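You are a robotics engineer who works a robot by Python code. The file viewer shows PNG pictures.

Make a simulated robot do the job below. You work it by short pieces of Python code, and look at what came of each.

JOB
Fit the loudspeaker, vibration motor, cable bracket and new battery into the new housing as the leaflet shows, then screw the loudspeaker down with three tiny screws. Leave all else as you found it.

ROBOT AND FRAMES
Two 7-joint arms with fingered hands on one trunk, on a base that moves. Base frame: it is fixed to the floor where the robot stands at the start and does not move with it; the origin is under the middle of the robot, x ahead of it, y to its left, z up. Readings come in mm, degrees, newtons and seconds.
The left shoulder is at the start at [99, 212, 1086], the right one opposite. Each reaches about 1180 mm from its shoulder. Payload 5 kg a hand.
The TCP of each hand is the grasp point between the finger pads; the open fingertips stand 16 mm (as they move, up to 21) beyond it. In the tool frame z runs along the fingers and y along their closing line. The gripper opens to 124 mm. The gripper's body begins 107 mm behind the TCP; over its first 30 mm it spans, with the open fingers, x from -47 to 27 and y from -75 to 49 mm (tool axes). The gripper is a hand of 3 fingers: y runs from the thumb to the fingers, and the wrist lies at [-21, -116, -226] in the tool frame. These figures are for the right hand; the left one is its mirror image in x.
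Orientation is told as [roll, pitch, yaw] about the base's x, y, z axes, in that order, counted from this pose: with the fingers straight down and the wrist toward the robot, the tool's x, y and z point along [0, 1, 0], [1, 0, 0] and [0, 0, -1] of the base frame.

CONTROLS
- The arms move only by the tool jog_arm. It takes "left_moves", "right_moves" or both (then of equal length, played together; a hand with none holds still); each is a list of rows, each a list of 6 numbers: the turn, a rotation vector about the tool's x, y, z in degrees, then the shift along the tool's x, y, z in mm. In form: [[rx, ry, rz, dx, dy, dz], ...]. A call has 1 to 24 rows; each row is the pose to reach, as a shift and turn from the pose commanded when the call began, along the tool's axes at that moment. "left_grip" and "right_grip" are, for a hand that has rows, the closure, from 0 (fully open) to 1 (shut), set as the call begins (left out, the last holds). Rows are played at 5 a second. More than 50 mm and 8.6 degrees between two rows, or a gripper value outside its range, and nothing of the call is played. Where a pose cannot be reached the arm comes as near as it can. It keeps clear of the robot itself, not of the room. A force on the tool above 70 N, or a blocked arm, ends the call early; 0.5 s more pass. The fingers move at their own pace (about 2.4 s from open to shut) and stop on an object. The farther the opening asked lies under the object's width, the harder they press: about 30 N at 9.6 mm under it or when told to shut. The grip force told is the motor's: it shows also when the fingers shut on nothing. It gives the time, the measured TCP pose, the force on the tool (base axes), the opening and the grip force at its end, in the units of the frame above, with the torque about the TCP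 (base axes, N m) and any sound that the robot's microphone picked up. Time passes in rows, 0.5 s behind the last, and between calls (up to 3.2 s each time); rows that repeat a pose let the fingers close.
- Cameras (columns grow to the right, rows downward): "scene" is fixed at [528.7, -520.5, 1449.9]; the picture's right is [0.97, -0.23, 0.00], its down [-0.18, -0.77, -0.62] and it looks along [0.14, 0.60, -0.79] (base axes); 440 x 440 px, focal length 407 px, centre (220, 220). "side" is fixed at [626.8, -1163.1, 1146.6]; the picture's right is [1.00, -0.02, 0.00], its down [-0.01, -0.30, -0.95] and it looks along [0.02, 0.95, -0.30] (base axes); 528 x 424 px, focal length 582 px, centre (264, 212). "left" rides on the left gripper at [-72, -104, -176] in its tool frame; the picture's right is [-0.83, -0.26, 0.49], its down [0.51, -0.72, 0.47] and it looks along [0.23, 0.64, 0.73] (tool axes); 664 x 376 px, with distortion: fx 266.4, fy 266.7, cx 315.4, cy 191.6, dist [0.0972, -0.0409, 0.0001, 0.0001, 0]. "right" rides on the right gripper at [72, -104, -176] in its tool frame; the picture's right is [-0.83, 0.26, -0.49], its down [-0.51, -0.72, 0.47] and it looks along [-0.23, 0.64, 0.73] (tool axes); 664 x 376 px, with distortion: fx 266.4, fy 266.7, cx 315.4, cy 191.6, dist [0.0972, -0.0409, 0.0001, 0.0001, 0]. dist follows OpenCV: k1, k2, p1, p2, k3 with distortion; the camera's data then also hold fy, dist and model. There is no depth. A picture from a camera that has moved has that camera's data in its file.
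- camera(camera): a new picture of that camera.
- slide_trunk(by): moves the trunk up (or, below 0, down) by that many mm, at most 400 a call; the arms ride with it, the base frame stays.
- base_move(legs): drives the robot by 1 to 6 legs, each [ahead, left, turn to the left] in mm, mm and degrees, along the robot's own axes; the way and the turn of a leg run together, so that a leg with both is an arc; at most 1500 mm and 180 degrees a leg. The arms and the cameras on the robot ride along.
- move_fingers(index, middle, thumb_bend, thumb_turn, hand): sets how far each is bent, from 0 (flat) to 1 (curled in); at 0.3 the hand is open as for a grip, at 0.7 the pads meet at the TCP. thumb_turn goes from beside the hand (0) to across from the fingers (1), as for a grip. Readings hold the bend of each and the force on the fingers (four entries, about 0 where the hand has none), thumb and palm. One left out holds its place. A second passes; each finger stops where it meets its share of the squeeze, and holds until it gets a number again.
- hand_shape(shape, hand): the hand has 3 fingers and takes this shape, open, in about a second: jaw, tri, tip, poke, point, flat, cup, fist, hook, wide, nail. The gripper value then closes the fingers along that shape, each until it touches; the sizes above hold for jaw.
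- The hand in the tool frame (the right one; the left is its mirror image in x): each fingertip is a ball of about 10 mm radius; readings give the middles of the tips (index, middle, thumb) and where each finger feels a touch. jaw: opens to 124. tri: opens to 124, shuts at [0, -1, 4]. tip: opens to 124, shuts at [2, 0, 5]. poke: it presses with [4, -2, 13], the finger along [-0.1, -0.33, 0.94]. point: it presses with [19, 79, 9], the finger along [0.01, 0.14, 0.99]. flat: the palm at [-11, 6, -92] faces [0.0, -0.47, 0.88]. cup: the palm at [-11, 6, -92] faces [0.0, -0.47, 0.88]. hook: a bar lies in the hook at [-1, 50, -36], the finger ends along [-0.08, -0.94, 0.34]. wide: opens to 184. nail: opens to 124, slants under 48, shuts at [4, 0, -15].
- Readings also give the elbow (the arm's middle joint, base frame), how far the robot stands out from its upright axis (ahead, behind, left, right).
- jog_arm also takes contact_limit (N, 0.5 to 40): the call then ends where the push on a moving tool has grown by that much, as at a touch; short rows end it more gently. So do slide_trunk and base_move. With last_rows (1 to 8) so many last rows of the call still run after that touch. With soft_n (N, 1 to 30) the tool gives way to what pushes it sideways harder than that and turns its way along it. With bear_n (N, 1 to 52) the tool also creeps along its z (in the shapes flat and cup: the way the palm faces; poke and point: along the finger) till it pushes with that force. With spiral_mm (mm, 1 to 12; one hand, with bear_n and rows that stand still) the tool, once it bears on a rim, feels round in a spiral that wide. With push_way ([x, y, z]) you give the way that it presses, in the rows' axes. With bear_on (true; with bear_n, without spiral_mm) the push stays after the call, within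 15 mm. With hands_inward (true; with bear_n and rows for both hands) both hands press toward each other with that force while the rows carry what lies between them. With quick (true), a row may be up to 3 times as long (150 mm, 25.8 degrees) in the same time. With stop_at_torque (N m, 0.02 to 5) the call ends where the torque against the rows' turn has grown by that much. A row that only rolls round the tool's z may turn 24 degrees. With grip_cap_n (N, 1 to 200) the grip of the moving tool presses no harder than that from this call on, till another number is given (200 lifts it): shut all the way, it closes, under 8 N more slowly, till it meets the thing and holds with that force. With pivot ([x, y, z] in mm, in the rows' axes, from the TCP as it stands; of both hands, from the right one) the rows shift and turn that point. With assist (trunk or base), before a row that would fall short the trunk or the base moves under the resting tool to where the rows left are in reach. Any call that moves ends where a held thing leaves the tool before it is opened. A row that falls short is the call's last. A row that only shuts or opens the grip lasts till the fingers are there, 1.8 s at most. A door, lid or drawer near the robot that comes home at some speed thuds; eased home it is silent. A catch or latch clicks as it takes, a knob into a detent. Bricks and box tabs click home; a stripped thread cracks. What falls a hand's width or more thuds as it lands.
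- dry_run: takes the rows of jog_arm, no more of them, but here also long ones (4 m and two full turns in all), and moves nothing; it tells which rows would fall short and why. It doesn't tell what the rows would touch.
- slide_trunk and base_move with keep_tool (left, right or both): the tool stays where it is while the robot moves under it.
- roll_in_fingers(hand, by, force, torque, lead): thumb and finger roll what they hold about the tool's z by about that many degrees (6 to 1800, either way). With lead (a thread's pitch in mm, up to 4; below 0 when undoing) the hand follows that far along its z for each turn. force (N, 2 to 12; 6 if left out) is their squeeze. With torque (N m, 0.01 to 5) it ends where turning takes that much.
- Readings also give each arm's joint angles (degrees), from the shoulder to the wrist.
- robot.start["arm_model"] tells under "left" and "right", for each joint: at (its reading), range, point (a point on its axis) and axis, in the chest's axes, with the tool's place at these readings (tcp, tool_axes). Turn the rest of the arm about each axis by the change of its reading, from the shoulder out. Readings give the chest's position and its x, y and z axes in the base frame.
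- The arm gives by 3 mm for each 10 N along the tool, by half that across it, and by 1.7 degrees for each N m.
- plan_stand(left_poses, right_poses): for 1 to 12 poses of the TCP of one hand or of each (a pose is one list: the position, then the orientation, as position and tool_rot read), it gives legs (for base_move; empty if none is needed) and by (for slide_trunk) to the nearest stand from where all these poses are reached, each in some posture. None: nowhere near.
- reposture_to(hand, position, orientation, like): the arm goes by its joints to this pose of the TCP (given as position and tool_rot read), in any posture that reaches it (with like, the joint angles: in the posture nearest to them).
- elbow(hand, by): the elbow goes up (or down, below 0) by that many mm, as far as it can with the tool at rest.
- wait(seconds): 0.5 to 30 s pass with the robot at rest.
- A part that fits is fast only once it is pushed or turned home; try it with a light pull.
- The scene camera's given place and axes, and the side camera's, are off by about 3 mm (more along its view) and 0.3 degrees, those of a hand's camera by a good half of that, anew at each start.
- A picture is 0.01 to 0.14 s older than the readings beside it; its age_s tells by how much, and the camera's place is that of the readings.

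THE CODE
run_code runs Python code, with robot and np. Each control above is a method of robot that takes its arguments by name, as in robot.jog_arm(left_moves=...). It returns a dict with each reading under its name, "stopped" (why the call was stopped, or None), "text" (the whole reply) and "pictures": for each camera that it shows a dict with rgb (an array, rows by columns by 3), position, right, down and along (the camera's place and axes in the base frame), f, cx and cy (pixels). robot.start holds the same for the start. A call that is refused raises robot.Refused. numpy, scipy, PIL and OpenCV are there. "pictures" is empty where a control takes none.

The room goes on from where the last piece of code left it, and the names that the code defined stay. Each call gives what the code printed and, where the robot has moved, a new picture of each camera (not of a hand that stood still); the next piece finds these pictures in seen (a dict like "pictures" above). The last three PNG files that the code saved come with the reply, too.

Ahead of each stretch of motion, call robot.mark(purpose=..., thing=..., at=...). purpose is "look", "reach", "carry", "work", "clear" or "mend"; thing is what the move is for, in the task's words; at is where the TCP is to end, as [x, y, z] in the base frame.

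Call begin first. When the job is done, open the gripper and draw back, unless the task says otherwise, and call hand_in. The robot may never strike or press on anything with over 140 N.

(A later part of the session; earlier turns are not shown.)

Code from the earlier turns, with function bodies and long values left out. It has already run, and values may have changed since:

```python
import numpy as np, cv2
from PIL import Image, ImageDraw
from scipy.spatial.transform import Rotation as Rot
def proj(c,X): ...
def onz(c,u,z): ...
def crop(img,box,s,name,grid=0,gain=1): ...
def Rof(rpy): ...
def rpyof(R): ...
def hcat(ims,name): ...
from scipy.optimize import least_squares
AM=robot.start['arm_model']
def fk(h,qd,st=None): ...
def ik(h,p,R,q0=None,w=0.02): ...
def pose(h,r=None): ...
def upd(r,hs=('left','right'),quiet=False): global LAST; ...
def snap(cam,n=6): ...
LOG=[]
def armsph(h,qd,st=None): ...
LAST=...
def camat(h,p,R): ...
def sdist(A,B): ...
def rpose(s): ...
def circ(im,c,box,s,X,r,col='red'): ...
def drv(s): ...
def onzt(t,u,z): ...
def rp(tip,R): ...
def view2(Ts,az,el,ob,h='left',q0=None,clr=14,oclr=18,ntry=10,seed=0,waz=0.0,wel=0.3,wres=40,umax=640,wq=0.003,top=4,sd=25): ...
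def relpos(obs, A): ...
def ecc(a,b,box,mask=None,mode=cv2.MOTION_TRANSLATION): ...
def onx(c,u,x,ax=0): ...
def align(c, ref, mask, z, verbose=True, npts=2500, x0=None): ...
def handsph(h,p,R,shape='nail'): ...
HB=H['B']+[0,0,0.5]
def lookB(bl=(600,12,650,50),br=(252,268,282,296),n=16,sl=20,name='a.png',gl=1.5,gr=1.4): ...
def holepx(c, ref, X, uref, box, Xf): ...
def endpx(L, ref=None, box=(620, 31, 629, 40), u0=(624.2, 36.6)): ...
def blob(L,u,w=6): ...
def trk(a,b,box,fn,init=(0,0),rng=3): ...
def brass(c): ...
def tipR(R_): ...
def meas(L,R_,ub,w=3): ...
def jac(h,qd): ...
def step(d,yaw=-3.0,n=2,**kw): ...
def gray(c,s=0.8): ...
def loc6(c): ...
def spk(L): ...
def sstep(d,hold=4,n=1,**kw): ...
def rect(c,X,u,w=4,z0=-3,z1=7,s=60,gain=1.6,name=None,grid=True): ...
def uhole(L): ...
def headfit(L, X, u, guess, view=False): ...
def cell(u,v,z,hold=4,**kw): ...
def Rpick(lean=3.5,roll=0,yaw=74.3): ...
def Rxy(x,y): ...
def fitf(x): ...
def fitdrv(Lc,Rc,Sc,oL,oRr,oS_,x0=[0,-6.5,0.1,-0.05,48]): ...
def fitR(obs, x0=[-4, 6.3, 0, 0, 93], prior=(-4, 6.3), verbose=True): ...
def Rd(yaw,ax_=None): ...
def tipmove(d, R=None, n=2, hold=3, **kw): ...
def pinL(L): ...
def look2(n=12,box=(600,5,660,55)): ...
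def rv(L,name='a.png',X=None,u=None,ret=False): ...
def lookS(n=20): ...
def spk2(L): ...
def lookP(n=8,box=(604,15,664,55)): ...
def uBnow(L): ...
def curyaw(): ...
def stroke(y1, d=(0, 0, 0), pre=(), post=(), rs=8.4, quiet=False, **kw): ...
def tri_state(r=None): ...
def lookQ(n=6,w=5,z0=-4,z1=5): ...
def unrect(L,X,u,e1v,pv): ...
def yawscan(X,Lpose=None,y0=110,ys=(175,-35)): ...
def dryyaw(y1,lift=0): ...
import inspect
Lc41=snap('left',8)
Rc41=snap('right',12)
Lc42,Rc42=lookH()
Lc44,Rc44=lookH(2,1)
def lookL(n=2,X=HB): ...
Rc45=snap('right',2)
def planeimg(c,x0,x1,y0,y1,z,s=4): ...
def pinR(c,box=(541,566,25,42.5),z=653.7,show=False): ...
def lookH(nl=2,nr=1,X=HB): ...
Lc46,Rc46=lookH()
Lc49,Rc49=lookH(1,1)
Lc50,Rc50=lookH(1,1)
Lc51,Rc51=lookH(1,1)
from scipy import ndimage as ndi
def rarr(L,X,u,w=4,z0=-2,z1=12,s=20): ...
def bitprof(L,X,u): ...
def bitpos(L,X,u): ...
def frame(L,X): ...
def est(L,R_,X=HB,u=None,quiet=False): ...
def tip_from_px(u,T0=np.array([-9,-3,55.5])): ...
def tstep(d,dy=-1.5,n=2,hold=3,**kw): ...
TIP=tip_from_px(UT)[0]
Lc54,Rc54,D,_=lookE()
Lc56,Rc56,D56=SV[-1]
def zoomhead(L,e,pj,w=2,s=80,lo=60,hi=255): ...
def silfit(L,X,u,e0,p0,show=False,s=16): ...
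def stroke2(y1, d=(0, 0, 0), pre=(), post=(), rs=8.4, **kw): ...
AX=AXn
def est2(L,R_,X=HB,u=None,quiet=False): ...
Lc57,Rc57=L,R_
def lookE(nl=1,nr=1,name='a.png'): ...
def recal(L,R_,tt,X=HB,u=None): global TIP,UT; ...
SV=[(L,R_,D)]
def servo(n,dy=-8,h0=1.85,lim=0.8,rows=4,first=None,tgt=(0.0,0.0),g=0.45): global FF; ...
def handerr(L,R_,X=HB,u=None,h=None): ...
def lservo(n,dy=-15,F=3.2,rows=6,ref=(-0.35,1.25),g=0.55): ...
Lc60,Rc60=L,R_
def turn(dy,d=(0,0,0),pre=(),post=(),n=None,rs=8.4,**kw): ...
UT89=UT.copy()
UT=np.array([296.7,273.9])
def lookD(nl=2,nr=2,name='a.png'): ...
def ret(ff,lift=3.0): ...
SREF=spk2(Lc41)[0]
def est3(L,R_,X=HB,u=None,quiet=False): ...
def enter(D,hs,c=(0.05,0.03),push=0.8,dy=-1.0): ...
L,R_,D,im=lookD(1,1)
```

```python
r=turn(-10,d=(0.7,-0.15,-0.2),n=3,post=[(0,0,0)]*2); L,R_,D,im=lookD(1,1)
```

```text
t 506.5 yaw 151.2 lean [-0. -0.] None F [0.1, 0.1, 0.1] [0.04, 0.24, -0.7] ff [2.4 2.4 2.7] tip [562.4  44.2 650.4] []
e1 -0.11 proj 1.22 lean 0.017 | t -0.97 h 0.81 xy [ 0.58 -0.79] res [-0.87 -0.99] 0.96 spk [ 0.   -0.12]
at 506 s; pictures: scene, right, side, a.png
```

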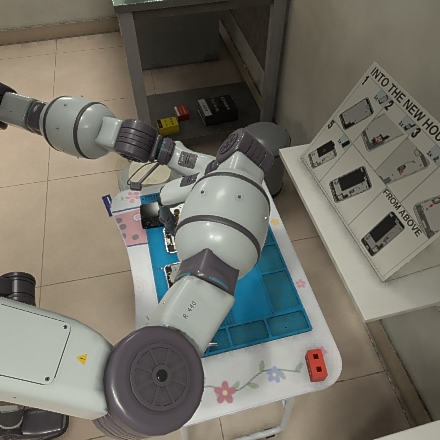

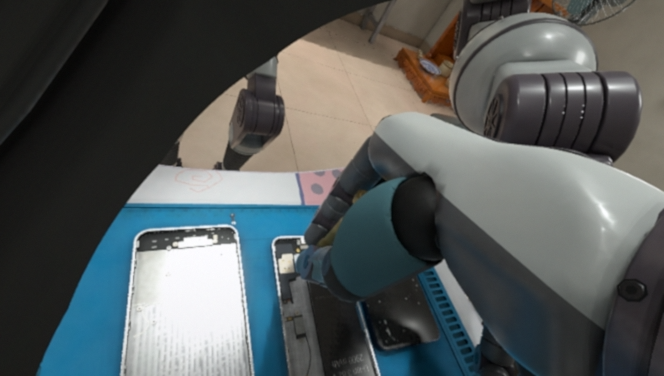

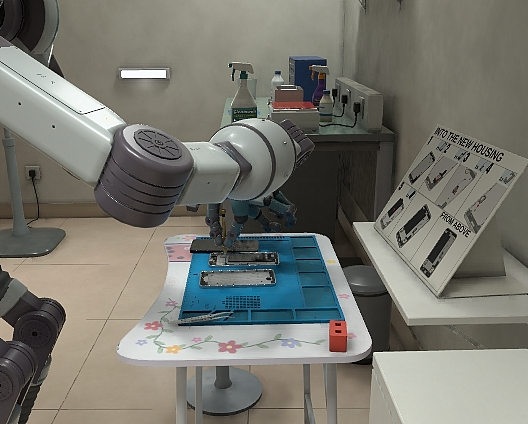

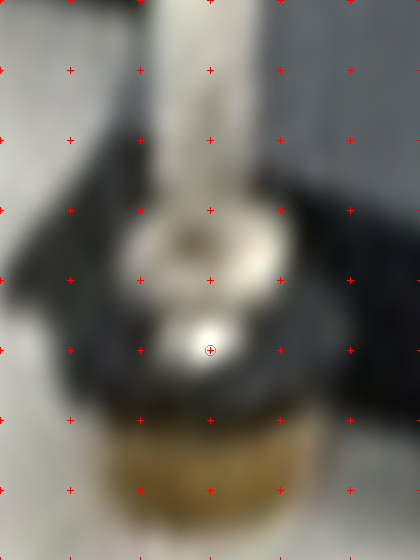

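```python
r=turn(-169,pre=[(0,0,-0.5),(0,0,-0.8)],d=(0.9,0.2,0),post=[(0,0,0)],n=21,bear_n=2.5)
L,R_,D,im=lookD(2,1); print(silfit(L,HB,uBnow(L),-0.1,1.2)[0].round(2)); tri_state()
d,q=pinR(R_); print(proj(d,HB+[0.05,0.03,1.1]),onz(d,UT89,HB[2]+1.1)-HB)
```

```text
t 511.8 yaw -18.1 lean [0.   0.01] None F [0.2, -1.0, 2.9] None ff [2.6 2.5 3. ] tip [563.   44.7 649.2] []
e1 0.05 proj 1.07 lean 0.010 | t 2.47 h 3.02 xy [-1.28  2.11] res [0.53 1.97] 0.8 spk [-0.1  -0.07]
[-0.07  1.34 -0.    0.13  1.2 ]
centre [-3.8  2.1] gaps im,mt,ti [102. 127. 130.] ff [2.6 2.5 3. ] normal [-0.19 -0.07  0.98]
[297.67 271.6 ] [-1.51  0.25  1.1 ]
at 512 s; pictures: scene, right, side, a.png
```

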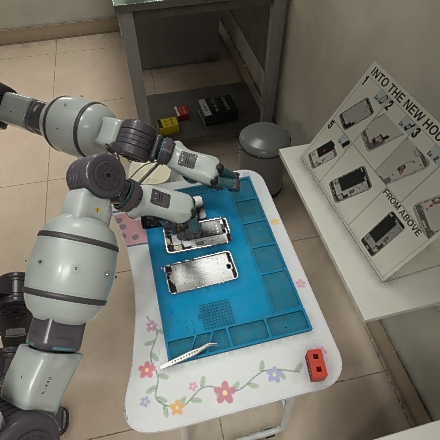

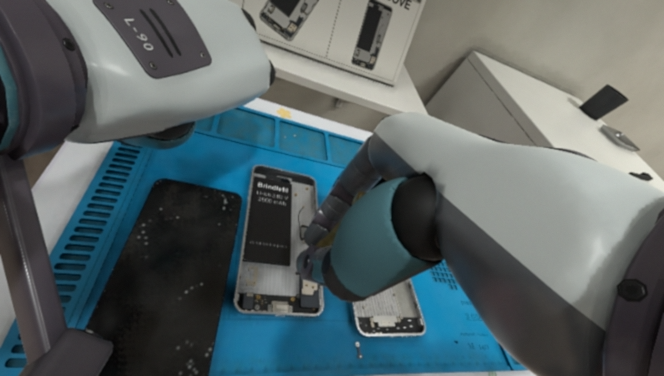

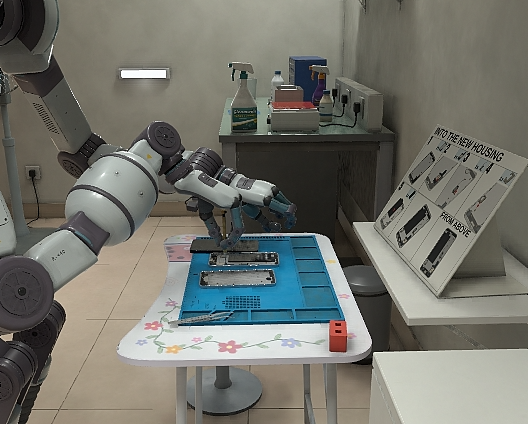

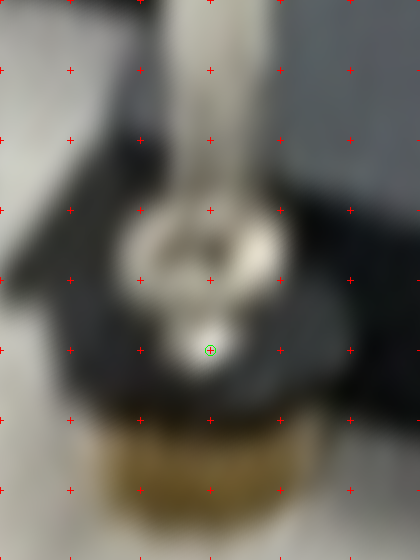

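```python
PICS=[]
def lookD(nl=2,nr=2,name='a.png',tag=''):
    L=snap('left',nl); R_=snap('right',nr); D=est3(L,R_); im=rect(L,HB,uBnow(L),w=3,z0=-3,z1=5,s=70,gain=1.9,name=name); PICS.append((LAST['t'],tag,L,R_,D,LAST.get('right_mean force'))); return L,R_,D,im
PICS.append((LAST['t'],'behind',L,R_,D,None))
def ret(ff,lift=4.2,y1=162.0,back=1.8):
    p,R0_=pose('right'); up=R0_.T@np.array([0,0,1.]); y0=curyaw(); tot=y1+back-y0; n=21; ff=np.array([ff[0],ff[1],0.]); z=np.array([0,0,1.])
    a0=max(1.0,tot-n*8.55); assert a0<8.5
    seq=[(0,0.6*lift*z),(a0,lift*z)]+[(a0+(tot-a0)*k/n,lift*z+ff*k/n) for k in range(1,n+1)]+[(tot-back,lift*z+ff)]
    r=robot.jog_arm(right_moves=[[float(x) for x in np.r_[up*a,R0_.T@d]] for a,d in seq],pivot=[float(x) for x in TIP]); upd(r,('right',),quiet=True)
    p,R=pose('right'); print('RET t',r['t'],'yaw %.1f'%curyaw(),'lean',(R@AX)[:2].round(3),r['stopped'],'ff',np.array(r['right_finger forces'])[[0,1,4]],'tip',(p+R@TIP).round(1)); return r
robot.mark(purpose='mend',thing='bit (back into the first screw)',at=[564,42,707])
r=ret((0.3,-0.65),lift=4.9); L,R_,D,im=lookD(6,4); print(silfit(L,HB,uBnow(L),-0.1,1.4)[0].round(2))
```

```text
RET t 517.1 yaw 162.2 lean [-0.   -0.01] None ff [2.4 2.2 2.6] tip [564.3  44.2 650.4]
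e1 -0.97 proj 2.47 lean -0.000 | t 4.86 h 6.40 xy [-1.59  4.7 ] res [-0.38 -0.6 ] 0.52 spk [-0.08 -0.12]
[-0.2   1.36 -0.04  0.05  1.18]
at 517 s; pictures: scene, right, side, a.png
```

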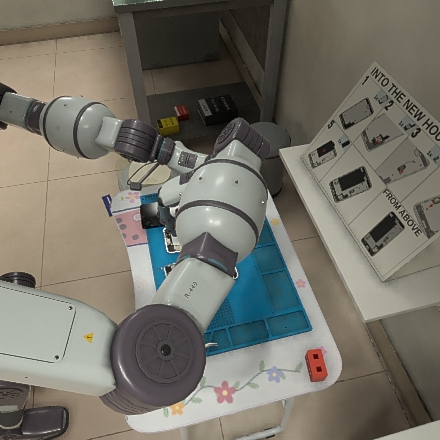

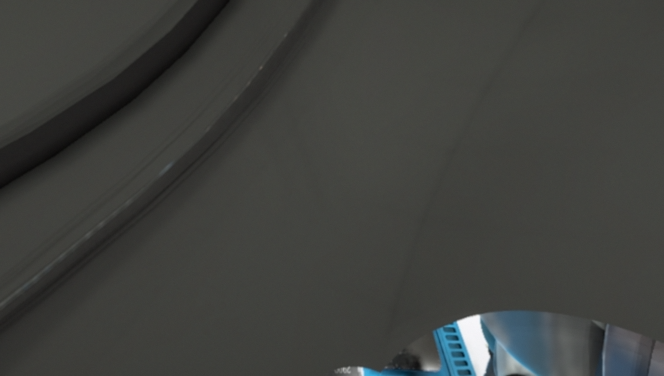

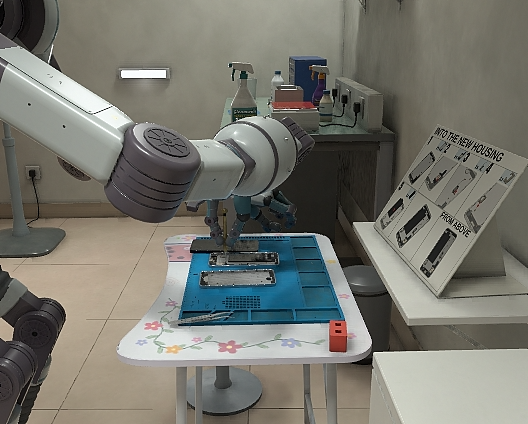

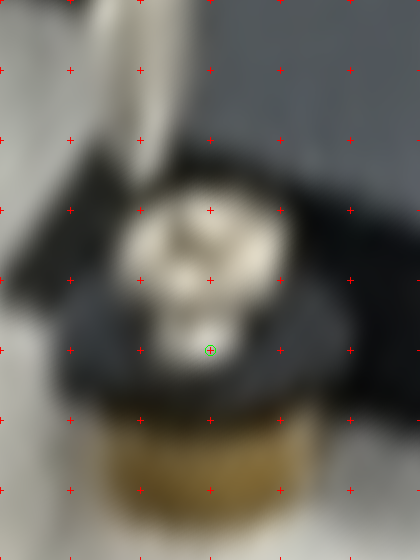

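```python
for l in LOG:
    if l['t']>370 and 'right_elbow' in l:
        y=rpyof(Rof(l['right_tool_rot']))[2]
        if y>160 or y<-10: print(l['t'],round(y),l['right_elbow'],l['right_joint angles'],l.get('chest position'))
```

```text
370.1 167 [485.1, -326.0, 962.6] [90.5, 18.1, -80.4, 83.8, 102.6, -101.0, -98.5] [64.8, 0.7, 1200.2]
372.2 167 [489.2, -328.4, 963.2] [90.7, 18.2, -80.2, 83.9, 102.8, -101.3, -98.3] [64.9, 0.7, 1200.2]
373.1 167 [489.2, -328.4, 963.2] [90.7, 18.1, -80.2, 83.7, 102.7, -101.3, -98.5] [64.8, 0.7, 1200.2]
374.2 167 [486.3, -327.0, 960.3] [90.6, 18.1, -80.2, 83.6, 102.6, -101.3, -98.5] [64.8, 0.7, 1200.2]
375.3 167 [484.7, -329.7, 963.5] [90.6, 18.1, -80.2, 83.5, 102.6, -101.3, -98.6] [64.8, 0.7, 1200.2]
433.0 166 [489.7, -327.3, 967.3] [91.4, 18.1, -81.1, 85.3, 101.0, -100.5, -94.8] [64.4, -0.3, 1200.8]
434.1 164 [487.4, -329.1, 963.5] [90.9, 18.5, -80.6, 85.3, 100.9, -99.5, -93.3] [64.4, -0.0, 1200.8]
435.1 162 [483.3, -334.1, 965.6] [90.7, 18.9, -80.2, 85.4, 101.0, -98.7, -92.2] [64.4, -0.0, 1200.8]
482.6 -16 [270.5, -356.6, 773.7] [52.9, 21.2, -59.2, 123.3, -7.3, -99.3, 77.2] [64.6, -0.3, 1200.0]
483.7 -15 [271.7, -352.5, 770.4] [53.0, 21.1, -59.1, 123.5, -7.2, -99.6, 77.0] [64.9, -0.1, 1200.0]
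488.9 164 [487.7, -329.9, 969.7] [91.9, 18.6, -82.0, 84.9, 102.0, -98.5, -94.7] [64.4, -0.1, 1199.9]
489.8 163 [490.1, -335.1, 967.0] [91.6, 19.0, -81.7, 85.6, 102.0, -97.8, -93.4] [64.4, 0.2, 1199.9]
491.1 163 [488.8, -332.6, 970.0] [91.5, 18.9, -81.8, 85.3, 101.9, -97.8, -93.7] [64.4, 0.3, 1199.9]
496.3 -17 [255.1, -338.9, 762.8] [50.6, 19.0, -56.9, 122.8, -10.0, -100.1, 74.8] [63.9, 0.5, 1199.8]
501.4 163 [480.8, -330.0, 958.3] [89.7, 18.5, -79.3, 85.2, 100.2, -99.9, -93.6] [63.9, 0.6, 1200.3]
502.7 163 [484.5, -331.1, 955.6] [89.7, 18.6, -79.3, 85.0, 100.1, -99.9, -93.5] [63.9, -0.0, 1200.3]
504.0 162 [481.9, -333.6, 955.8] [89.6, 18.7, -79.0, 85.3, 100.2, -99.5, -92.5] [63.9, -0.0, 1200.3]
505.3 161 [478.9, -330.2, 954.6] [89.3, 19.0, -78.8, 85.5, 100.1, -98.9, -91.7] [62.3, -0.7, 1199.8]
511.8 -18 [244.3, -327.7, 753.7] [48.1, 17.8, -54.6, 123.0, -11.9, -99.7, 73.8] [62.3, -0.7, 1199.3]
517.1 162 [481.2, -328.0, 950.5] [88.7, 18.1, -77.5, 84.8, 98.7, -101.3, -92.0] [63.5, 0.1, 1199.5]
at 517 s; pictures: none, as the robot has not moved
```

```python
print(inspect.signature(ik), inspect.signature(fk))
qr=np.array(LAST['right_joint angles']); rg=np.array(AM['right']['range'])
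def ikel(p,R,q0,ez,w=0.02):
    def f(q):
        pp,RR,pts=fk('right',q); return np.r_[pp-p,Rot.from_matrix(RR@R.T).as_rotvec()*300,w*(pts[3][2]-ez)]
    s=least_squares(f,np.clip(q0,rg[:,0]+2.1,rg[:,1]-2.1),bounds=(rg[:,0]+2,rg[:,1]-2)); pp,RR,pts=fk('right',s.x); return s.x,np.linalg.norm(s.fun[:6]),pts[3]
pl,Rl=pose('left'); ql,_=ik('left',pl,Rl,np.array(LAST['left_joint angles'])); SL=armsph('left',ql)+handsph('left',pl,Rl)
X=HB+[2,0,0]
for ez in (1000,1080,1160,1240):
    print('elbow z',ez)
    q0,e,el=ikel(X-Rd(150)@TIP,Rd(150),qr,ez)
    for rng in (np.arange(150,300,20),np.arange(130,-130,-20)):
        q=q0.copy(); out=[]
        for y in rng:
            R=Rd(y); p=X-R@TIP; q,e=ik('right',p,R,q); SR=armsph('right',q)+handsph('right',p,R)
            out.append((int(y),round(e),round(sdist(SL,SR).min()),int(fk('right',q)[2][3][2]),int(q[4]),int(q[5]),int(q[6])))
        print('  ',out)
```

```text
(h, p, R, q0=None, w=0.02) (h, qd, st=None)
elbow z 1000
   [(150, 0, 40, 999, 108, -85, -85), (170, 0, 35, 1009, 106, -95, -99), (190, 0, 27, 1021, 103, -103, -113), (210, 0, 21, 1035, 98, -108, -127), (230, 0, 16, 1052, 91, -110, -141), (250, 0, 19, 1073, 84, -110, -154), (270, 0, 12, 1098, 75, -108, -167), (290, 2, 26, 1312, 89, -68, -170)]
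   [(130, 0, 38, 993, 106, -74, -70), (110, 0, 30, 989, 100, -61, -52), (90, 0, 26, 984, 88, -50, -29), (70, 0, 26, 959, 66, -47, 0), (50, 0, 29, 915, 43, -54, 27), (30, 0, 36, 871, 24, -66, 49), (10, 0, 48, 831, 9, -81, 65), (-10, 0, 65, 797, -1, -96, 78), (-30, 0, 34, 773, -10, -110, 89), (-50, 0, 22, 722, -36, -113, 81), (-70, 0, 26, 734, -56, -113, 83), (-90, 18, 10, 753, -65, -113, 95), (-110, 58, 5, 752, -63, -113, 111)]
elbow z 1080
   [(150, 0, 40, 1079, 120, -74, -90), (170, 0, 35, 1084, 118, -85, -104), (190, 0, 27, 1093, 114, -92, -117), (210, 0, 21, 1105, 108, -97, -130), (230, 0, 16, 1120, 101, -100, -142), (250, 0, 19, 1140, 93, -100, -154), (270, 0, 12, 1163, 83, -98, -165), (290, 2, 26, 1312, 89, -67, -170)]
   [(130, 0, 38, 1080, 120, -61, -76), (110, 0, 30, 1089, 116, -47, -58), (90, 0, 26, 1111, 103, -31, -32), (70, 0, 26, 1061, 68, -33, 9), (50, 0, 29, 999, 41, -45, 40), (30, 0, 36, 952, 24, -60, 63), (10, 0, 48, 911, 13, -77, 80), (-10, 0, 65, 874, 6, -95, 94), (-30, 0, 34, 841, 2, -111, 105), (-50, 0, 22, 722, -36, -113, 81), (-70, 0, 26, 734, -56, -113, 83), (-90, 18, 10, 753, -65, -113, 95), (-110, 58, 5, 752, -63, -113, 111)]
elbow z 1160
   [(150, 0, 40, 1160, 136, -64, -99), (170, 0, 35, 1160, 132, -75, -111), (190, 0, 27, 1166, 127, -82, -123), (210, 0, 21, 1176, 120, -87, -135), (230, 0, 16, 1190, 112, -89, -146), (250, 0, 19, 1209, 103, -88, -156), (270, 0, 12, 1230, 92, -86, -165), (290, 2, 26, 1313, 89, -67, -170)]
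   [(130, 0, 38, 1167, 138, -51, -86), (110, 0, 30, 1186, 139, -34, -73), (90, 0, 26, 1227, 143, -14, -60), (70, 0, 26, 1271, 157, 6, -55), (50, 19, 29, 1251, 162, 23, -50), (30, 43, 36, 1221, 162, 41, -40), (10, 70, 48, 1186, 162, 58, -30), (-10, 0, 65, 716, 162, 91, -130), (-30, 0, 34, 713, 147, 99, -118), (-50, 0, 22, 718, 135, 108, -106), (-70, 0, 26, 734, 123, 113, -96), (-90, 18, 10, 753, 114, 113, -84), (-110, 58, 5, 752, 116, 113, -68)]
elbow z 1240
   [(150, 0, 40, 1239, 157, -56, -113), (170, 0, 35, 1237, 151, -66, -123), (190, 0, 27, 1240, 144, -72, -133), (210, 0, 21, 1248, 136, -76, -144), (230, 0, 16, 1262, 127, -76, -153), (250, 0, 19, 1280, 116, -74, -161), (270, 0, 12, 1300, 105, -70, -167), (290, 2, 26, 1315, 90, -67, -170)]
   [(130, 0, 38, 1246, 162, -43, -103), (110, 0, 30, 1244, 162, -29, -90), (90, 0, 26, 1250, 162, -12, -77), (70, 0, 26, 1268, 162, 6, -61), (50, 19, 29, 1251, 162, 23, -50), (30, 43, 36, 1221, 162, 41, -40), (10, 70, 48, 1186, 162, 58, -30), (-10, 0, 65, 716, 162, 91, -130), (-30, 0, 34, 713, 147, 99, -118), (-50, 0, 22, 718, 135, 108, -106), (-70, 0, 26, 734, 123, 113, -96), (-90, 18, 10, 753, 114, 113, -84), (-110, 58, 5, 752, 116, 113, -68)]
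at 517 s; pictures: none, as the robot has not moved
```

```python
r=turn(0,d=(0,0,2.5),n=1)
r=robot.elbow(hand='right',by=110); upd(r,('right',),quiet=True); print(r['t'],r['stopped'],r['right_elbow'],r['right_joint angles'],r['right_position'],r['right_tool_rot'])
L,R_,D,im=lookD(8,4); tri_state()
```

```text
t 517.6 yaw 162.2 lean [-0.01 -0.02] None F [-0.2, 0.2, -1.1] None ff [2.4 2.3 2.6] tip [562.8  43.6 654.3] []
519.0 None [523.4, -329.4, 1055.2] [104.1, 18.6, -99.7, 85.2, 114.6, -85.8, -96.4] [564.5, 42.4, 710.2] [8.5, -2.6, 162.1]
e1 -1.18 proj 4.62 lean -0.005 | t -1.17 h 4.81 xy [ 1.61 -0.43] res [-0.31 -0.5 ] 0.97 spk [-0.06 -0.12]
centre [-3.6  2. ] gaps im,mt,ti [102. 125. 133.] ff [2.4 2.2 2.6] normal [-0.12 -0.07  0.99]
at 519 s; pictures: scene, side, a.png
```

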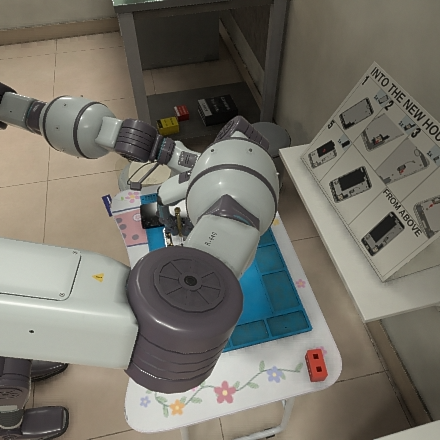

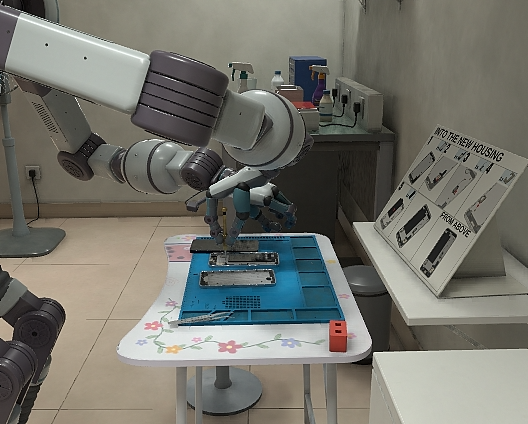

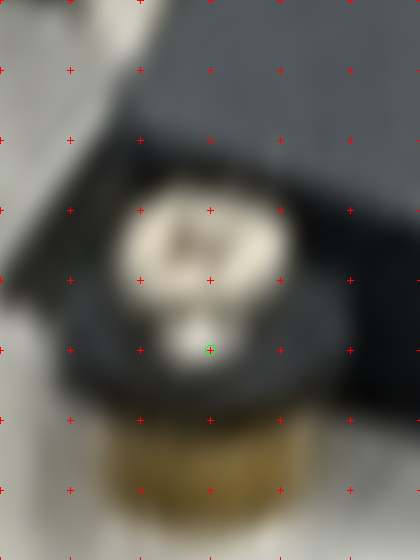

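```python
def headh(L,X=HB,u=None,show=False,p0=1.3):
    u=uBnow(L) if u is None else u; I,a,b=rarr(L,X,u,w=3,z0=-4,z1=4,s=20); g=ndi.gaussian_filter(I[...,0],1.0)
    # head: top edge and the ears' middle; boss: lower edge (blue channel rises onto the floor)
    def edge(prof,bb,lo,hi,sg):
        gr=sg*np.gradient(prof)*((bb>lo)&(bb<hi)); k=gr.argmax(); w=np.clip(gr-0.5*gr[k],0,None)*(abs(bb-bb[k])<0.5); return (w*bb).sum()/w.sum()
    cols=abs(a+0.07)<0.45; top=edge(g[:,cols].mean(1),b,p0+0.1,p0+1.5,1)
    ears=[]
    for sgn in (-1,1):
        pr=g[:,abs(a+0.07-sgn*0.85)<0.13].mean(1); ears.append((edge(pr,b,p0,p0+1.3,1)+edge(pr,b,p0-1.3,p0,-1))/2)
    bot=edge(ndi.gaussian_filter(I[...,2],1.0)[:,abs(a+0.05)<0.6].mean(1),b,-3.2,-2.0,1)
    return np.round([top,np.mean(ears),bot,top-bot,np.mean(ears)-bot],2)
print('first',headh(Lc60))
for p_ in PICS: print(p_[0],p_[1],headh(p_[2]))
for k in range(3): print(headh(snap('left',3)))
print(LAST['t'])
```

```text
first [ 2.3   1.47 -2.61  4.91  4.08]
511.8 behind [ 2.17  1.36 -2.64  4.81  4.  ]
517.1  [ 2.22  1.38 -2.63  4.85  4.01]
519.0  [ 2.22  1.41 -2.62  4.84  4.03]
[ 2.22  1.41 -2.62  4.84  4.03]
[ 2.23  1.41 -2.61  4.84  4.02]
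[ 2.22  1.41 -2.61  4.83  4.03]
519.0
at 519 s; pictures: none, as the robot has not moved
```

```python
def drows(angs):
    p,R0_=pose('right'); up=R0_.T@np.array([0,0,1.]); rows=[]
    for a in angs:
        Q=Rot.from_rotvec(np.radians(up*a)).as_matrix(); rv=Rot.from_matrix(Q).as_rotvec(degrees=True); rows.append([float(x) for x in np.r_[rv,TIP-Q@TIP]])
    return rows
for angs in (np.arange(10,121,10), -np.arange(20,241,10)):
    r=robot.dry_run(right_moves=drows(angs)); print(angs[0],r['text'][:900]); print()
SRn=lambda q,p,R:armsph('right',q)+handsph('right',p,R)
for y in (90,200,230,250):
    R=Rd(y); p=X-R@TIP; q,e=ik('right',p,R,np.array(LAST['right_joint angles'])); SR=SRn(q,p,R); Dm=sdist(SL,SR); i,j=np.unravel_index(Dm.argmin(),Dm.shape); print(y,Dm.min().round(),SL[i][0].round(),SL[i][1],SR[j][0].round(),SR[j][1])
```

```text
10 every row is in reach
right fingertips at the last pose, as now bent (base frame): [[572.0, 35.0, 707.0], [551.0, 38.0, 707.0], [564.0, 58.0, 707.0]]

-20 right hand would fall short: row 17, 18, 19, 20, 21 (row 17: joint 3, 7 at its end (1 is at the shoulder); short by 0.0 mm and 39.0 degrees; another posture of the arm reaches the last pose; with assist the robot looks for a place from which the rows are in reach)
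right fingertips at the last pose, as now bent (base frame): [[572.0, 35.0, 707.0], [551.0, 38.0, 707.0], [564.0, 58.0, 707.0]]

90 26.0 [626. 168. 782.] 40 [577.  89. 789.] 28
200 25.0 [626. 168. 782.] 40 [604.  95. 857.] 42
230 16.0 [587. 187. 797.] 42 [574. 109. 857.] 42
250 19.0 [544. 210. 810.] 42 [557. 146. 890.] 42
at 519 s; pictures: scene, side
```

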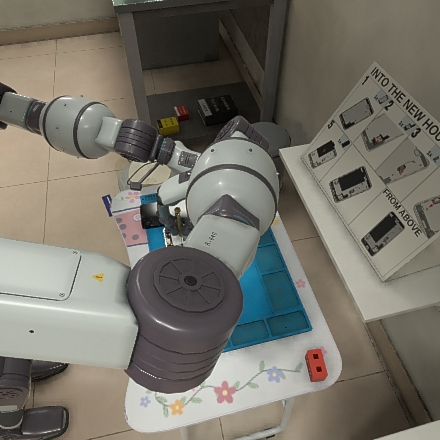

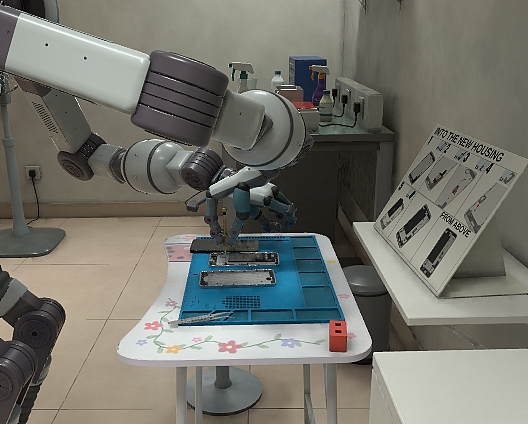

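```python
def drows(angs):
    p,R0_=pose('right'); up=R0_.T@np.array([0,0,1.]); rows=[]
    for a in angs:
        Q=Rot.from_rotvec(np.radians(up*a)).as_matrix(); rows.append([float(x) for x in np.r_[up*a,TIP-Q@TIP]])
    return rows
r=robot.dry_run(right_moves=drows(-np.arange(20,251,10))); print(r['text'][:900]); print()
r=robot.dry_run(right_moves=drows(np.arange(10,161,10))); print(r['text'][:900]); print()
for y in (-20,-30,-40,-50,-60,-70):
    q=np.array([60,22,-62,123,-10,-105,85.]); R=Rd(y); p=X-R@TIP; q,e=ik('right',p,R,q); SR=SRn(q,p,R); Dm=sdist(SL,SR); i,j=np.unravel_index(Dm.argmin(),Dm.shape); print(y,Dm.min().round(),SL[i][0].round(),SL[i][1],SR[j][0].round(),SR[j][1],q.round())
```

```text
every row is in reach
right fingertips at the last pose, as now bent (base frame): [[570.0, 34.0, 707.0], [550.0, 40.0, 707.0], [567.0, 58.0, 707.0]]

right hand would fall short: row 15, 16 (row 15: joint 3, 7 at its end (1 is at the shoulder); short by 1.0 mm and 7.0 degrees; another posture of the arm reaches the last pose; with assist the robot looks for a place from which the rows are in reach)
right fingertips at the last pose, as now bent (base frame): [[576.0, 42.0, 707.0], [559.0, 32.0, 707.0], [556.0, 55.0, 707.0]]

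-20 49.0 [502. 233. 823.] 52 [472. 132. 887.] 22 [  57.   22.  -63.  123.   -6. -103.   84.]
-30 34.0 [502. 233. 823.] 52 [489. 147. 887.] 22 [  56.   18.  -62.  121.  -11. -110.   90.]
-40 25.0 [502. 233. 823.] 52 [507. 158. 887.] 22 [  48.   10.  -55.  118.  -22. -114.   86.]
-50 22.0 [502. 233. 823.] 52 [528. 167. 887.] 22 [  41.    0.  -46.  115.  -37. -114.   81.]
-60 23.0 [544. 210. 810.] 42 [550. 171. 887.] 22 [  37.   -7.  -41.  112.  -47. -114.   81.]
-70 26.0 [544. 210. 810.] 42 [572. 171. 887.] 22 [  34.  -14.  -37.  108.  -56. -114.   84.]
at 519 s; pictures: scene, side
```

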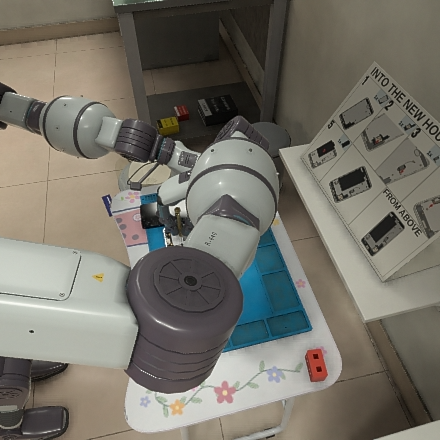

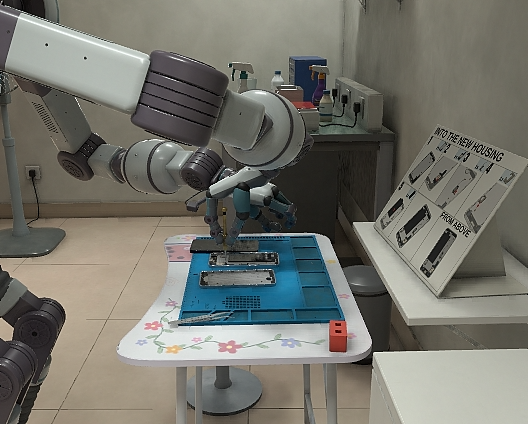

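```python
robot.mark(purpose='work',thing='first screw (drive it home)',at=[564,42,706])
E1=np.array([-0.87,-0.49,0]); TT=np.array([-0.49,0.87,0]); VV=0.82*TT+np.array([0,0,0.57]); TB=-0.2; CB=np.array([0.06,0.03])
def Dtrue(D): return D+VV*TB/0.82
def aim(D,h,dy=-1.2):
    Dt=Dtrue(D); return turn(dy,d=(CB[0]-Dt[0],CB[1]-Dt[1],h-Dt[2]),n=2,post=[(0,0,0)]*2)
r=aim(D,3.1); L,R_,D,im=lookD(2,2); print(Dtrue(D).round(2))
```

```text
t 519.8 yaw 161.0 lean [-0.   -0.01] None F [0.1, -0.1, -0.2] [-0.18, 0.21, -0.2] ff [2.4 2.2 2.6] tip [561.8  45.4 651.7] []
e1 -0.14 proj 3.12 lean 0.005 | t -0.35 h 3.55 xy [ 0.3  -0.24] res [-0.4  -0.61] 0.96 spk [-0.15 -0.14]
[ 0.39 -0.41  3.42]
at 520 s; pictures: scene, side, a.png
```

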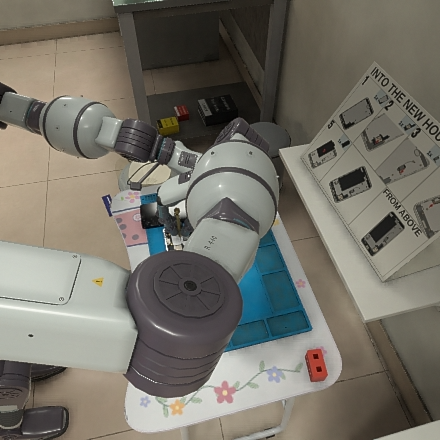

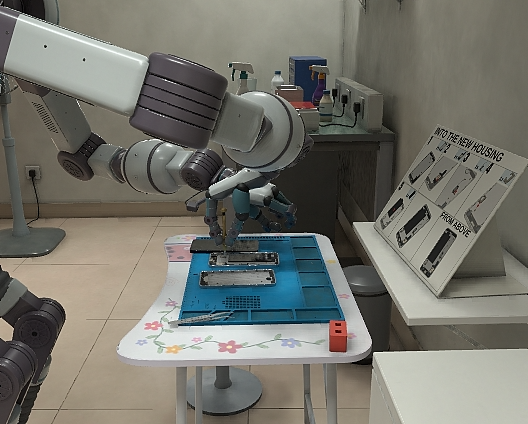

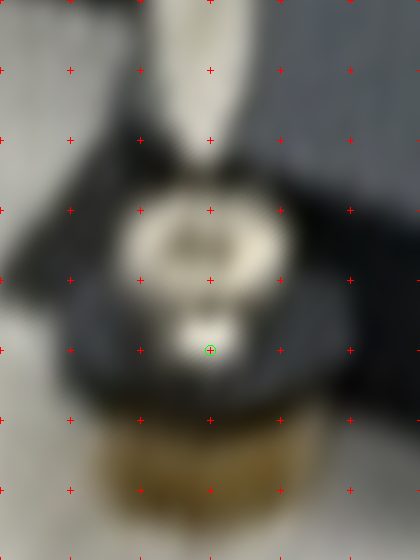

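```python
def down(D,hs,push=1.2,g=0.8):
    Dt=Dtrue(D); c=g*(CB-Dt[:2]); gap=Dt[2]-hs
    return turn(0,pre=[(c[0],c[1],-gap*0.35),(c[0],c[1],-gap*0.8)],d=(0,0,-gap*0.2-push),n=1,post=[(0,0,0)]*3)
r=down(D,1.5); L,R_,D,im=lookD(2,2,tag='entered')
```

```text
t 521.1 yaw 161.0 lean [-0.   -0.01] None F [-0.7, -0.7, -0.7] [-0.36, 0.04, -0.26] ff [2.3 2.3 2.4] tip [562.6  44.8 648.6] []
e1 0.07 proj -0.28 lean 0.011 | t -0.05 h -0.37 xy [-0.04 -0.07] res [-0.37 -0.56] 0.93 spk [-0.14 -0.14]
at 521 s; pictures: scene, right, side, a.png
```

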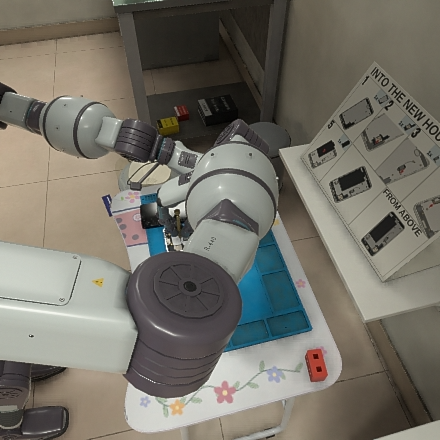

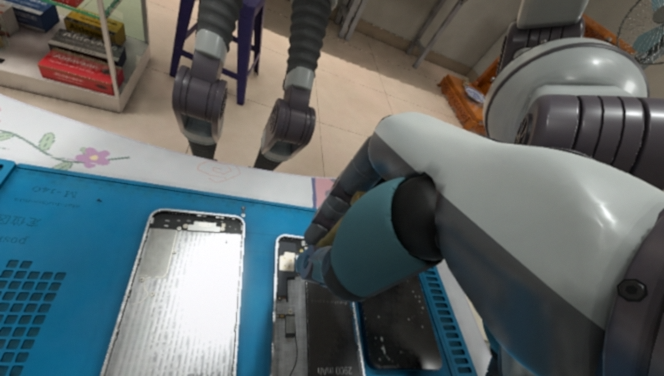

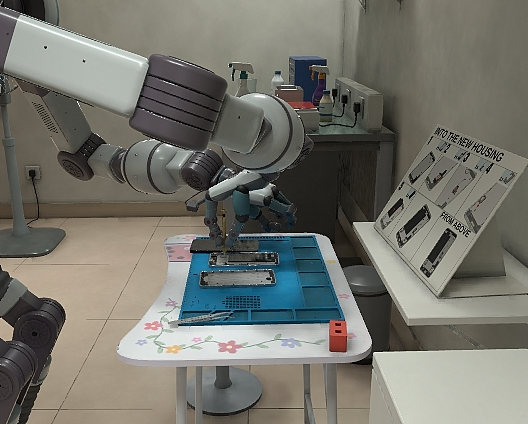

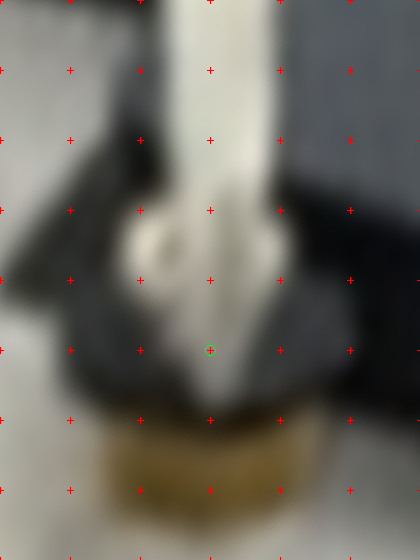

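```python
Rn=snap('right',8)
hcat([crop(c['rgb'],(285,215,355,290),7,None,10,1.5) for c in (Rc41,Rc57,Rn)],'a.png')
hcat([crop(c['rgb'],(286,264,308,284),22,None,2,1.3) for c in (Rc41,Rc57,Rn)],'b.png')
c0=camat('right',np.zeros(3),np.eye(3)); T0=np.array([-9,-3,55.5]); print([proj(c0,T0-k*AX).round(1) for k in (0,2,5,10,22,31,52)])
sc=snap('scene',8); sd=snap('side',8)
hcat([crop(sc['rgb'],(150,185,210,265),8,None,10,1.3),crop(sd['rgb'],(195,185,255,265),8,None,10,1.3)],'c.png')
```

```text
[array([293.2, 273.5]), array([293.9, 272.7]), array([295. , 271.5]), array([296.8, 269.6]), array([301.4, 264.5]), array([305.1, 260.5]), array([314.6, 250.3])]
at 521 s; pictures: a.png, b.png, c.png
```

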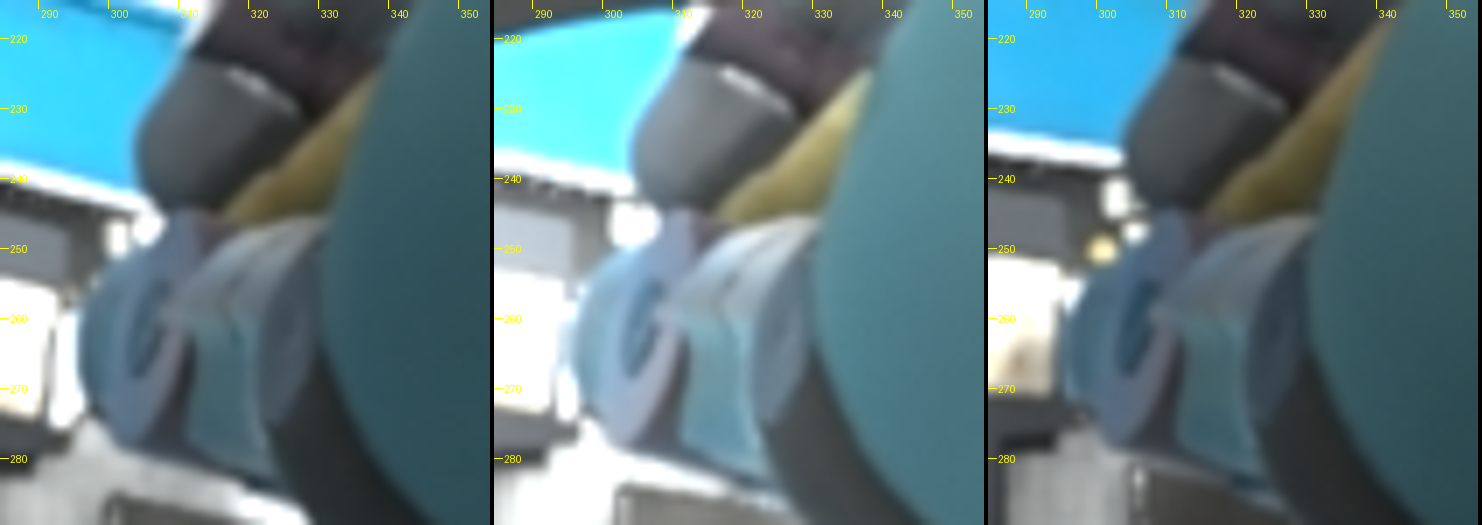

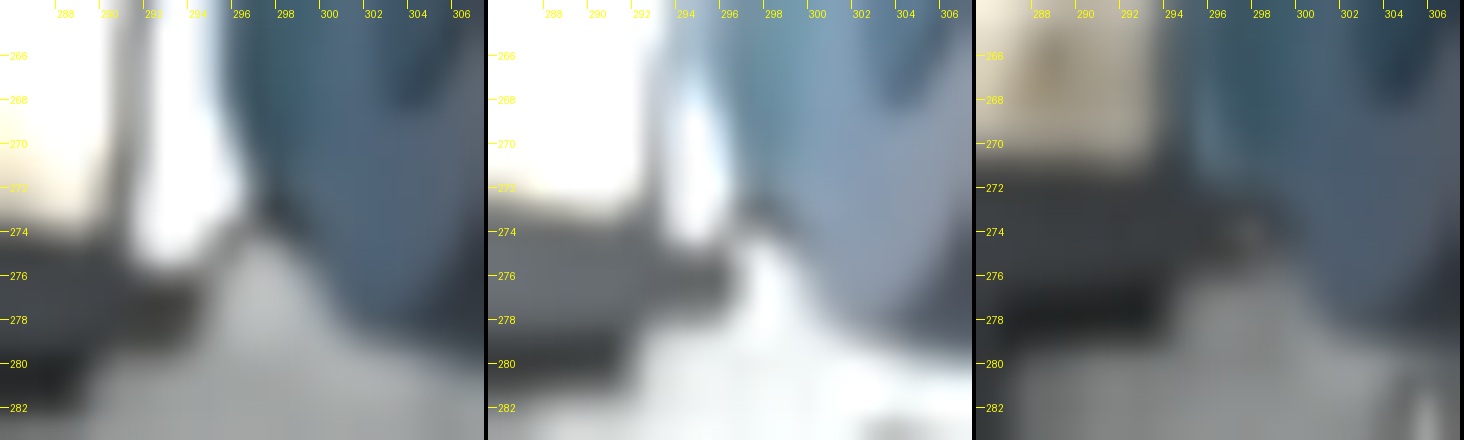

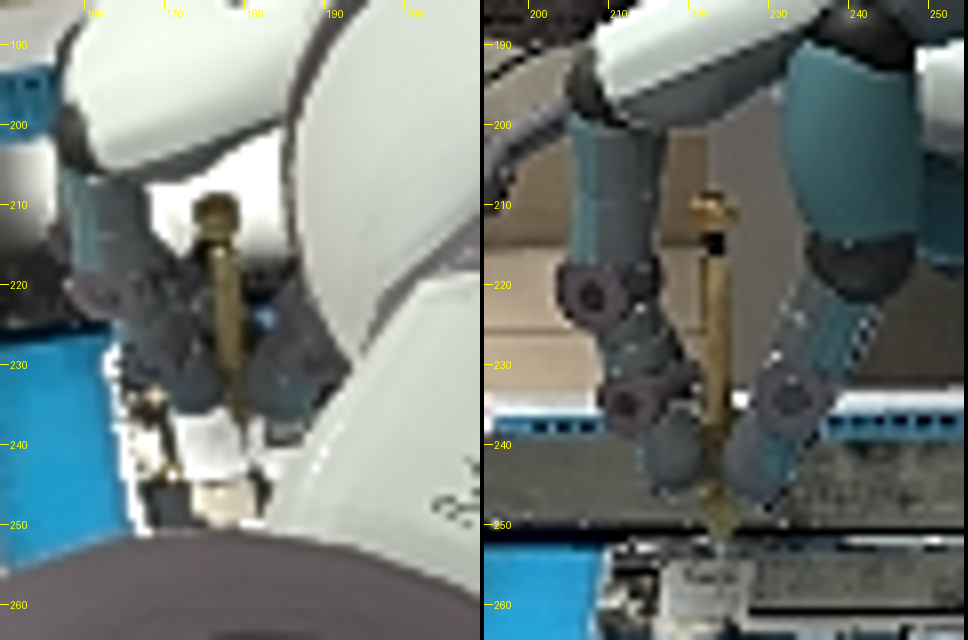

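```python
def drvprof(c,s=8):
    o=np.array([316.,246.]); ax=np.array([0.69,-0.724]); pn=np.array([-0.724,-0.69])
    al=np.arange(1,32,1/s); pe=np.arange(-5,7,1/s); U=(o+al[:,None,None]*ax+pe[None,:,None]*pn).astype(np.float32)
    I=cv2.remap(np.asarray(c['rgb'],np.float32),U[...,0],U[...,1],cv2.INTER_CUBIC); return I,al,pe
allR=[(372,Rc41),(373,Rc42),(375,Rc44),(384,Rc45),(390,Rc46),(404,Rc49),(406,Rc50),(408,Rc51),(416,Rc54),(429,Rc56),(433,Rc57)]+[(440+i,v[1]) for i,v in enumerate(SV)][::3]+[(484,Rc60)]+[(p_[0],p_[3]) for p_ in PICS if p_[0]!=517.1]
ims=[]
for t,c in allR:
    I,al,pe=drvprof(c); I=I/np.percentile(I[...,0],90)*200; im=Image.fromarray(np.clip(I,0,255).astype(np.uint8)[::-1]).resize((72,372)); ImageDraw.Draw(im).text((2,2),str(t),fill='red'); ims.append(im)
hcat(ims,'a.png')
```

```text
at 521 s; pictures: a.png
```

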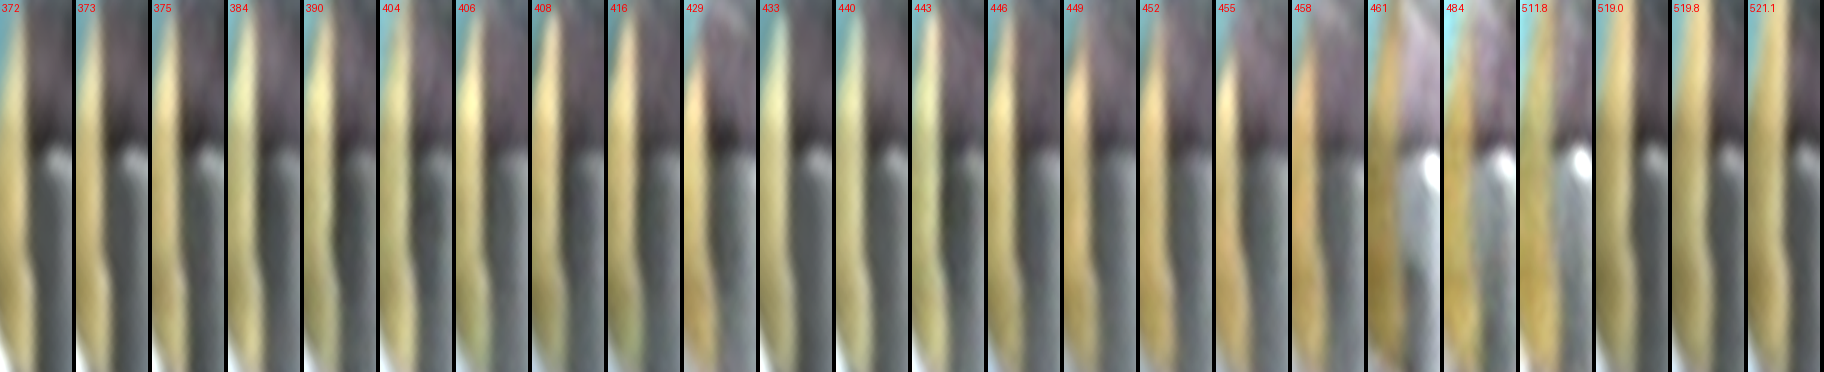

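```python
def drvedge(c):
    I,al,pe=drvprof(c); y=ndi.gaussian_filter((I[...,0]+I[...,1])/2-I[...,2],(3,2)); e=[]
    for i in range(len(al)):
        g=-np.gradient(y[i])*((pe>-3.5)&(pe<5)); k=g.argmax(); w=np.clip(g-0.4*g[k],0,None)*(abs(pe-pe[k])<1.5); e.append((w*pe).sum()/max(w.sum(),1e-6))
    return al,np.array(e)
def drvfit(c):
    al,e=drvedge(c); m=(al>3)&(al<25); best=None
    for s in np.arange(7,16,0.1):
        A=np.c_[np.ones(m.sum()),al[m]-15,np.clip((al[m]-s)/3.5,-.5,.5)]; k=np.linalg.lstsq(np.r_[A,[[0,0,8]]],np.r_[e[m],-1.2*8],rcond=None)[0]; er=np.mean((A@k-e[m])**2)
        if best is None or er<best[0]: best=(er,s,k)
    return round(best[1],1),best[2].round(2),round(np.sqrt(best[0]),2)
for t,c in allR+[(521,Rn)]: print(t,drvfit(c))
```

```text
372 (np.float64(9.1), array([-0.1 , -0.01, -1.19]), np.float64(0.11))
373 (np.float64(9.1), array([-0.12, -0.01, -1.19]), np.float64(0.1))
375 (np.float64(7.9), array([-0.11, -0.02, -1.24]), np.float64(0.15))
384 (np.float64(7.0), array([ 0.09, -0.01, -1.22]), np.float64(0.14))
390 (np.float64(8.0), array([ 0.2 ,  0.01, -1.18]), np.float64(0.15))
404 (np.float64(7.4), array([ 0.36, -0.01, -1.18]), np.float64(0.13))
406 (np.float64(8.3), array([-0.11,  0.01, -1.17]), np.float64(0.15))
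408 (np.float64(8.2), array([-0.09,  0.01, -1.16]), np.float64(0.14))
416 (np.float64(7.5), array([ 0.11, -0.01, -1.2 ]), np.float64(0.14))
429 (np.float64(9.8), array([-0.86, -0.03, -1.22]), np.float64(0.23))
433 (np.float64(7.4), array([ 0.03, -0.  , -1.2 ]), np.float64(0.11))
440 (np.float64(9.4), array([-0.02, -0.  , -1.17]), np.float64(0.13))
443 (np.float64(8.1), array([-0.1 , -0.01, -1.22]), np.float64(0.19))
446 (np.float64(7.5), array([-0.04, -0.01, -1.19]), np.float64(0.18))
449 (np.float64(9.0), array([-0.26, -0.01, -1.19]), np.float64(0.11))
452 (np.float64(7.8), array([-0.19, -0.01, -1.18]), np.float64(0.16))
455 (np.float64(9.3), array([-0.68, -0.05, -1.16]), np.float64(0.18))
458 (np.float64(8.1), array([-0.23, -0.04, -1.21]), np.float64(0.18))
461 (np.float64(9.1), array([ 0.5 ,  0.01, -1.24]), np.float64(0.19))
484 (np.float64(7.9), array([ 0.16, -0.01, -1.29]), np.float64(0.25))
511.8 (np.float64(9.3), array([ 0.84, -0.  , -1.22]), np.float64(0.15))
519.0 (np.float64(10.2), array([ 1.28,  0.03, -1.18]), np.float64(0.1))
519.8 (np.float64(9.0), array([ 1.44,  0.02, -1.21]), np.float64(0.09))
521.1 (np.float64(9.9), array([ 1.52,  0.05, -1.21]), np.float64(0.1))
521 (np.float64(9.7), array([ 1.47,  0.04, -1.19]), np.float64(0.1))
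at 521 s; pictures: none, as the robot has not moved
```

```python
robot.mark(purpose='mend',thing='bit (back into the first screw)',at=[564.5,41,705])
E2=-0.57*TT+np.array([0,0,0.82])
def lookB(n=2,name='a.png',tag='',right=False):
    L=snap('left',n); u=uBnow(L); e,pj,ln=bitpos(L,HB,u); im=rect(L,HB,u,w=3,z0=-3,z1=5,s=70,gain=1.9,name=name); R_=snap('right',1) if right else None
    PICS.append((LAST['t'],tag,L,R_,(e,pj,ln),LAST.get('right_mean force'))); print('   e1 %.2f proj %.2f lean %.3f'%(e,pj,ln)); return L,e,pj,im
r=turn(-0.8,d=(0.1,0.05,2.75),n=2,post=[(0,0,0)]*2); L,e,pj,im=lookB()
```

```text
t 522.0 yaw 160.3 lean [ 0.   -0.01] None F [-0.3, -0.7, 0.2] [0.22, 0.14, -0.41] ff [2.4 2.2 2.6] tip [562.   44.8 652.2] []
   e1 0.14 proj 2.27 lean 0.008
at 522 s; pictures: scene, right, side, a.png
```

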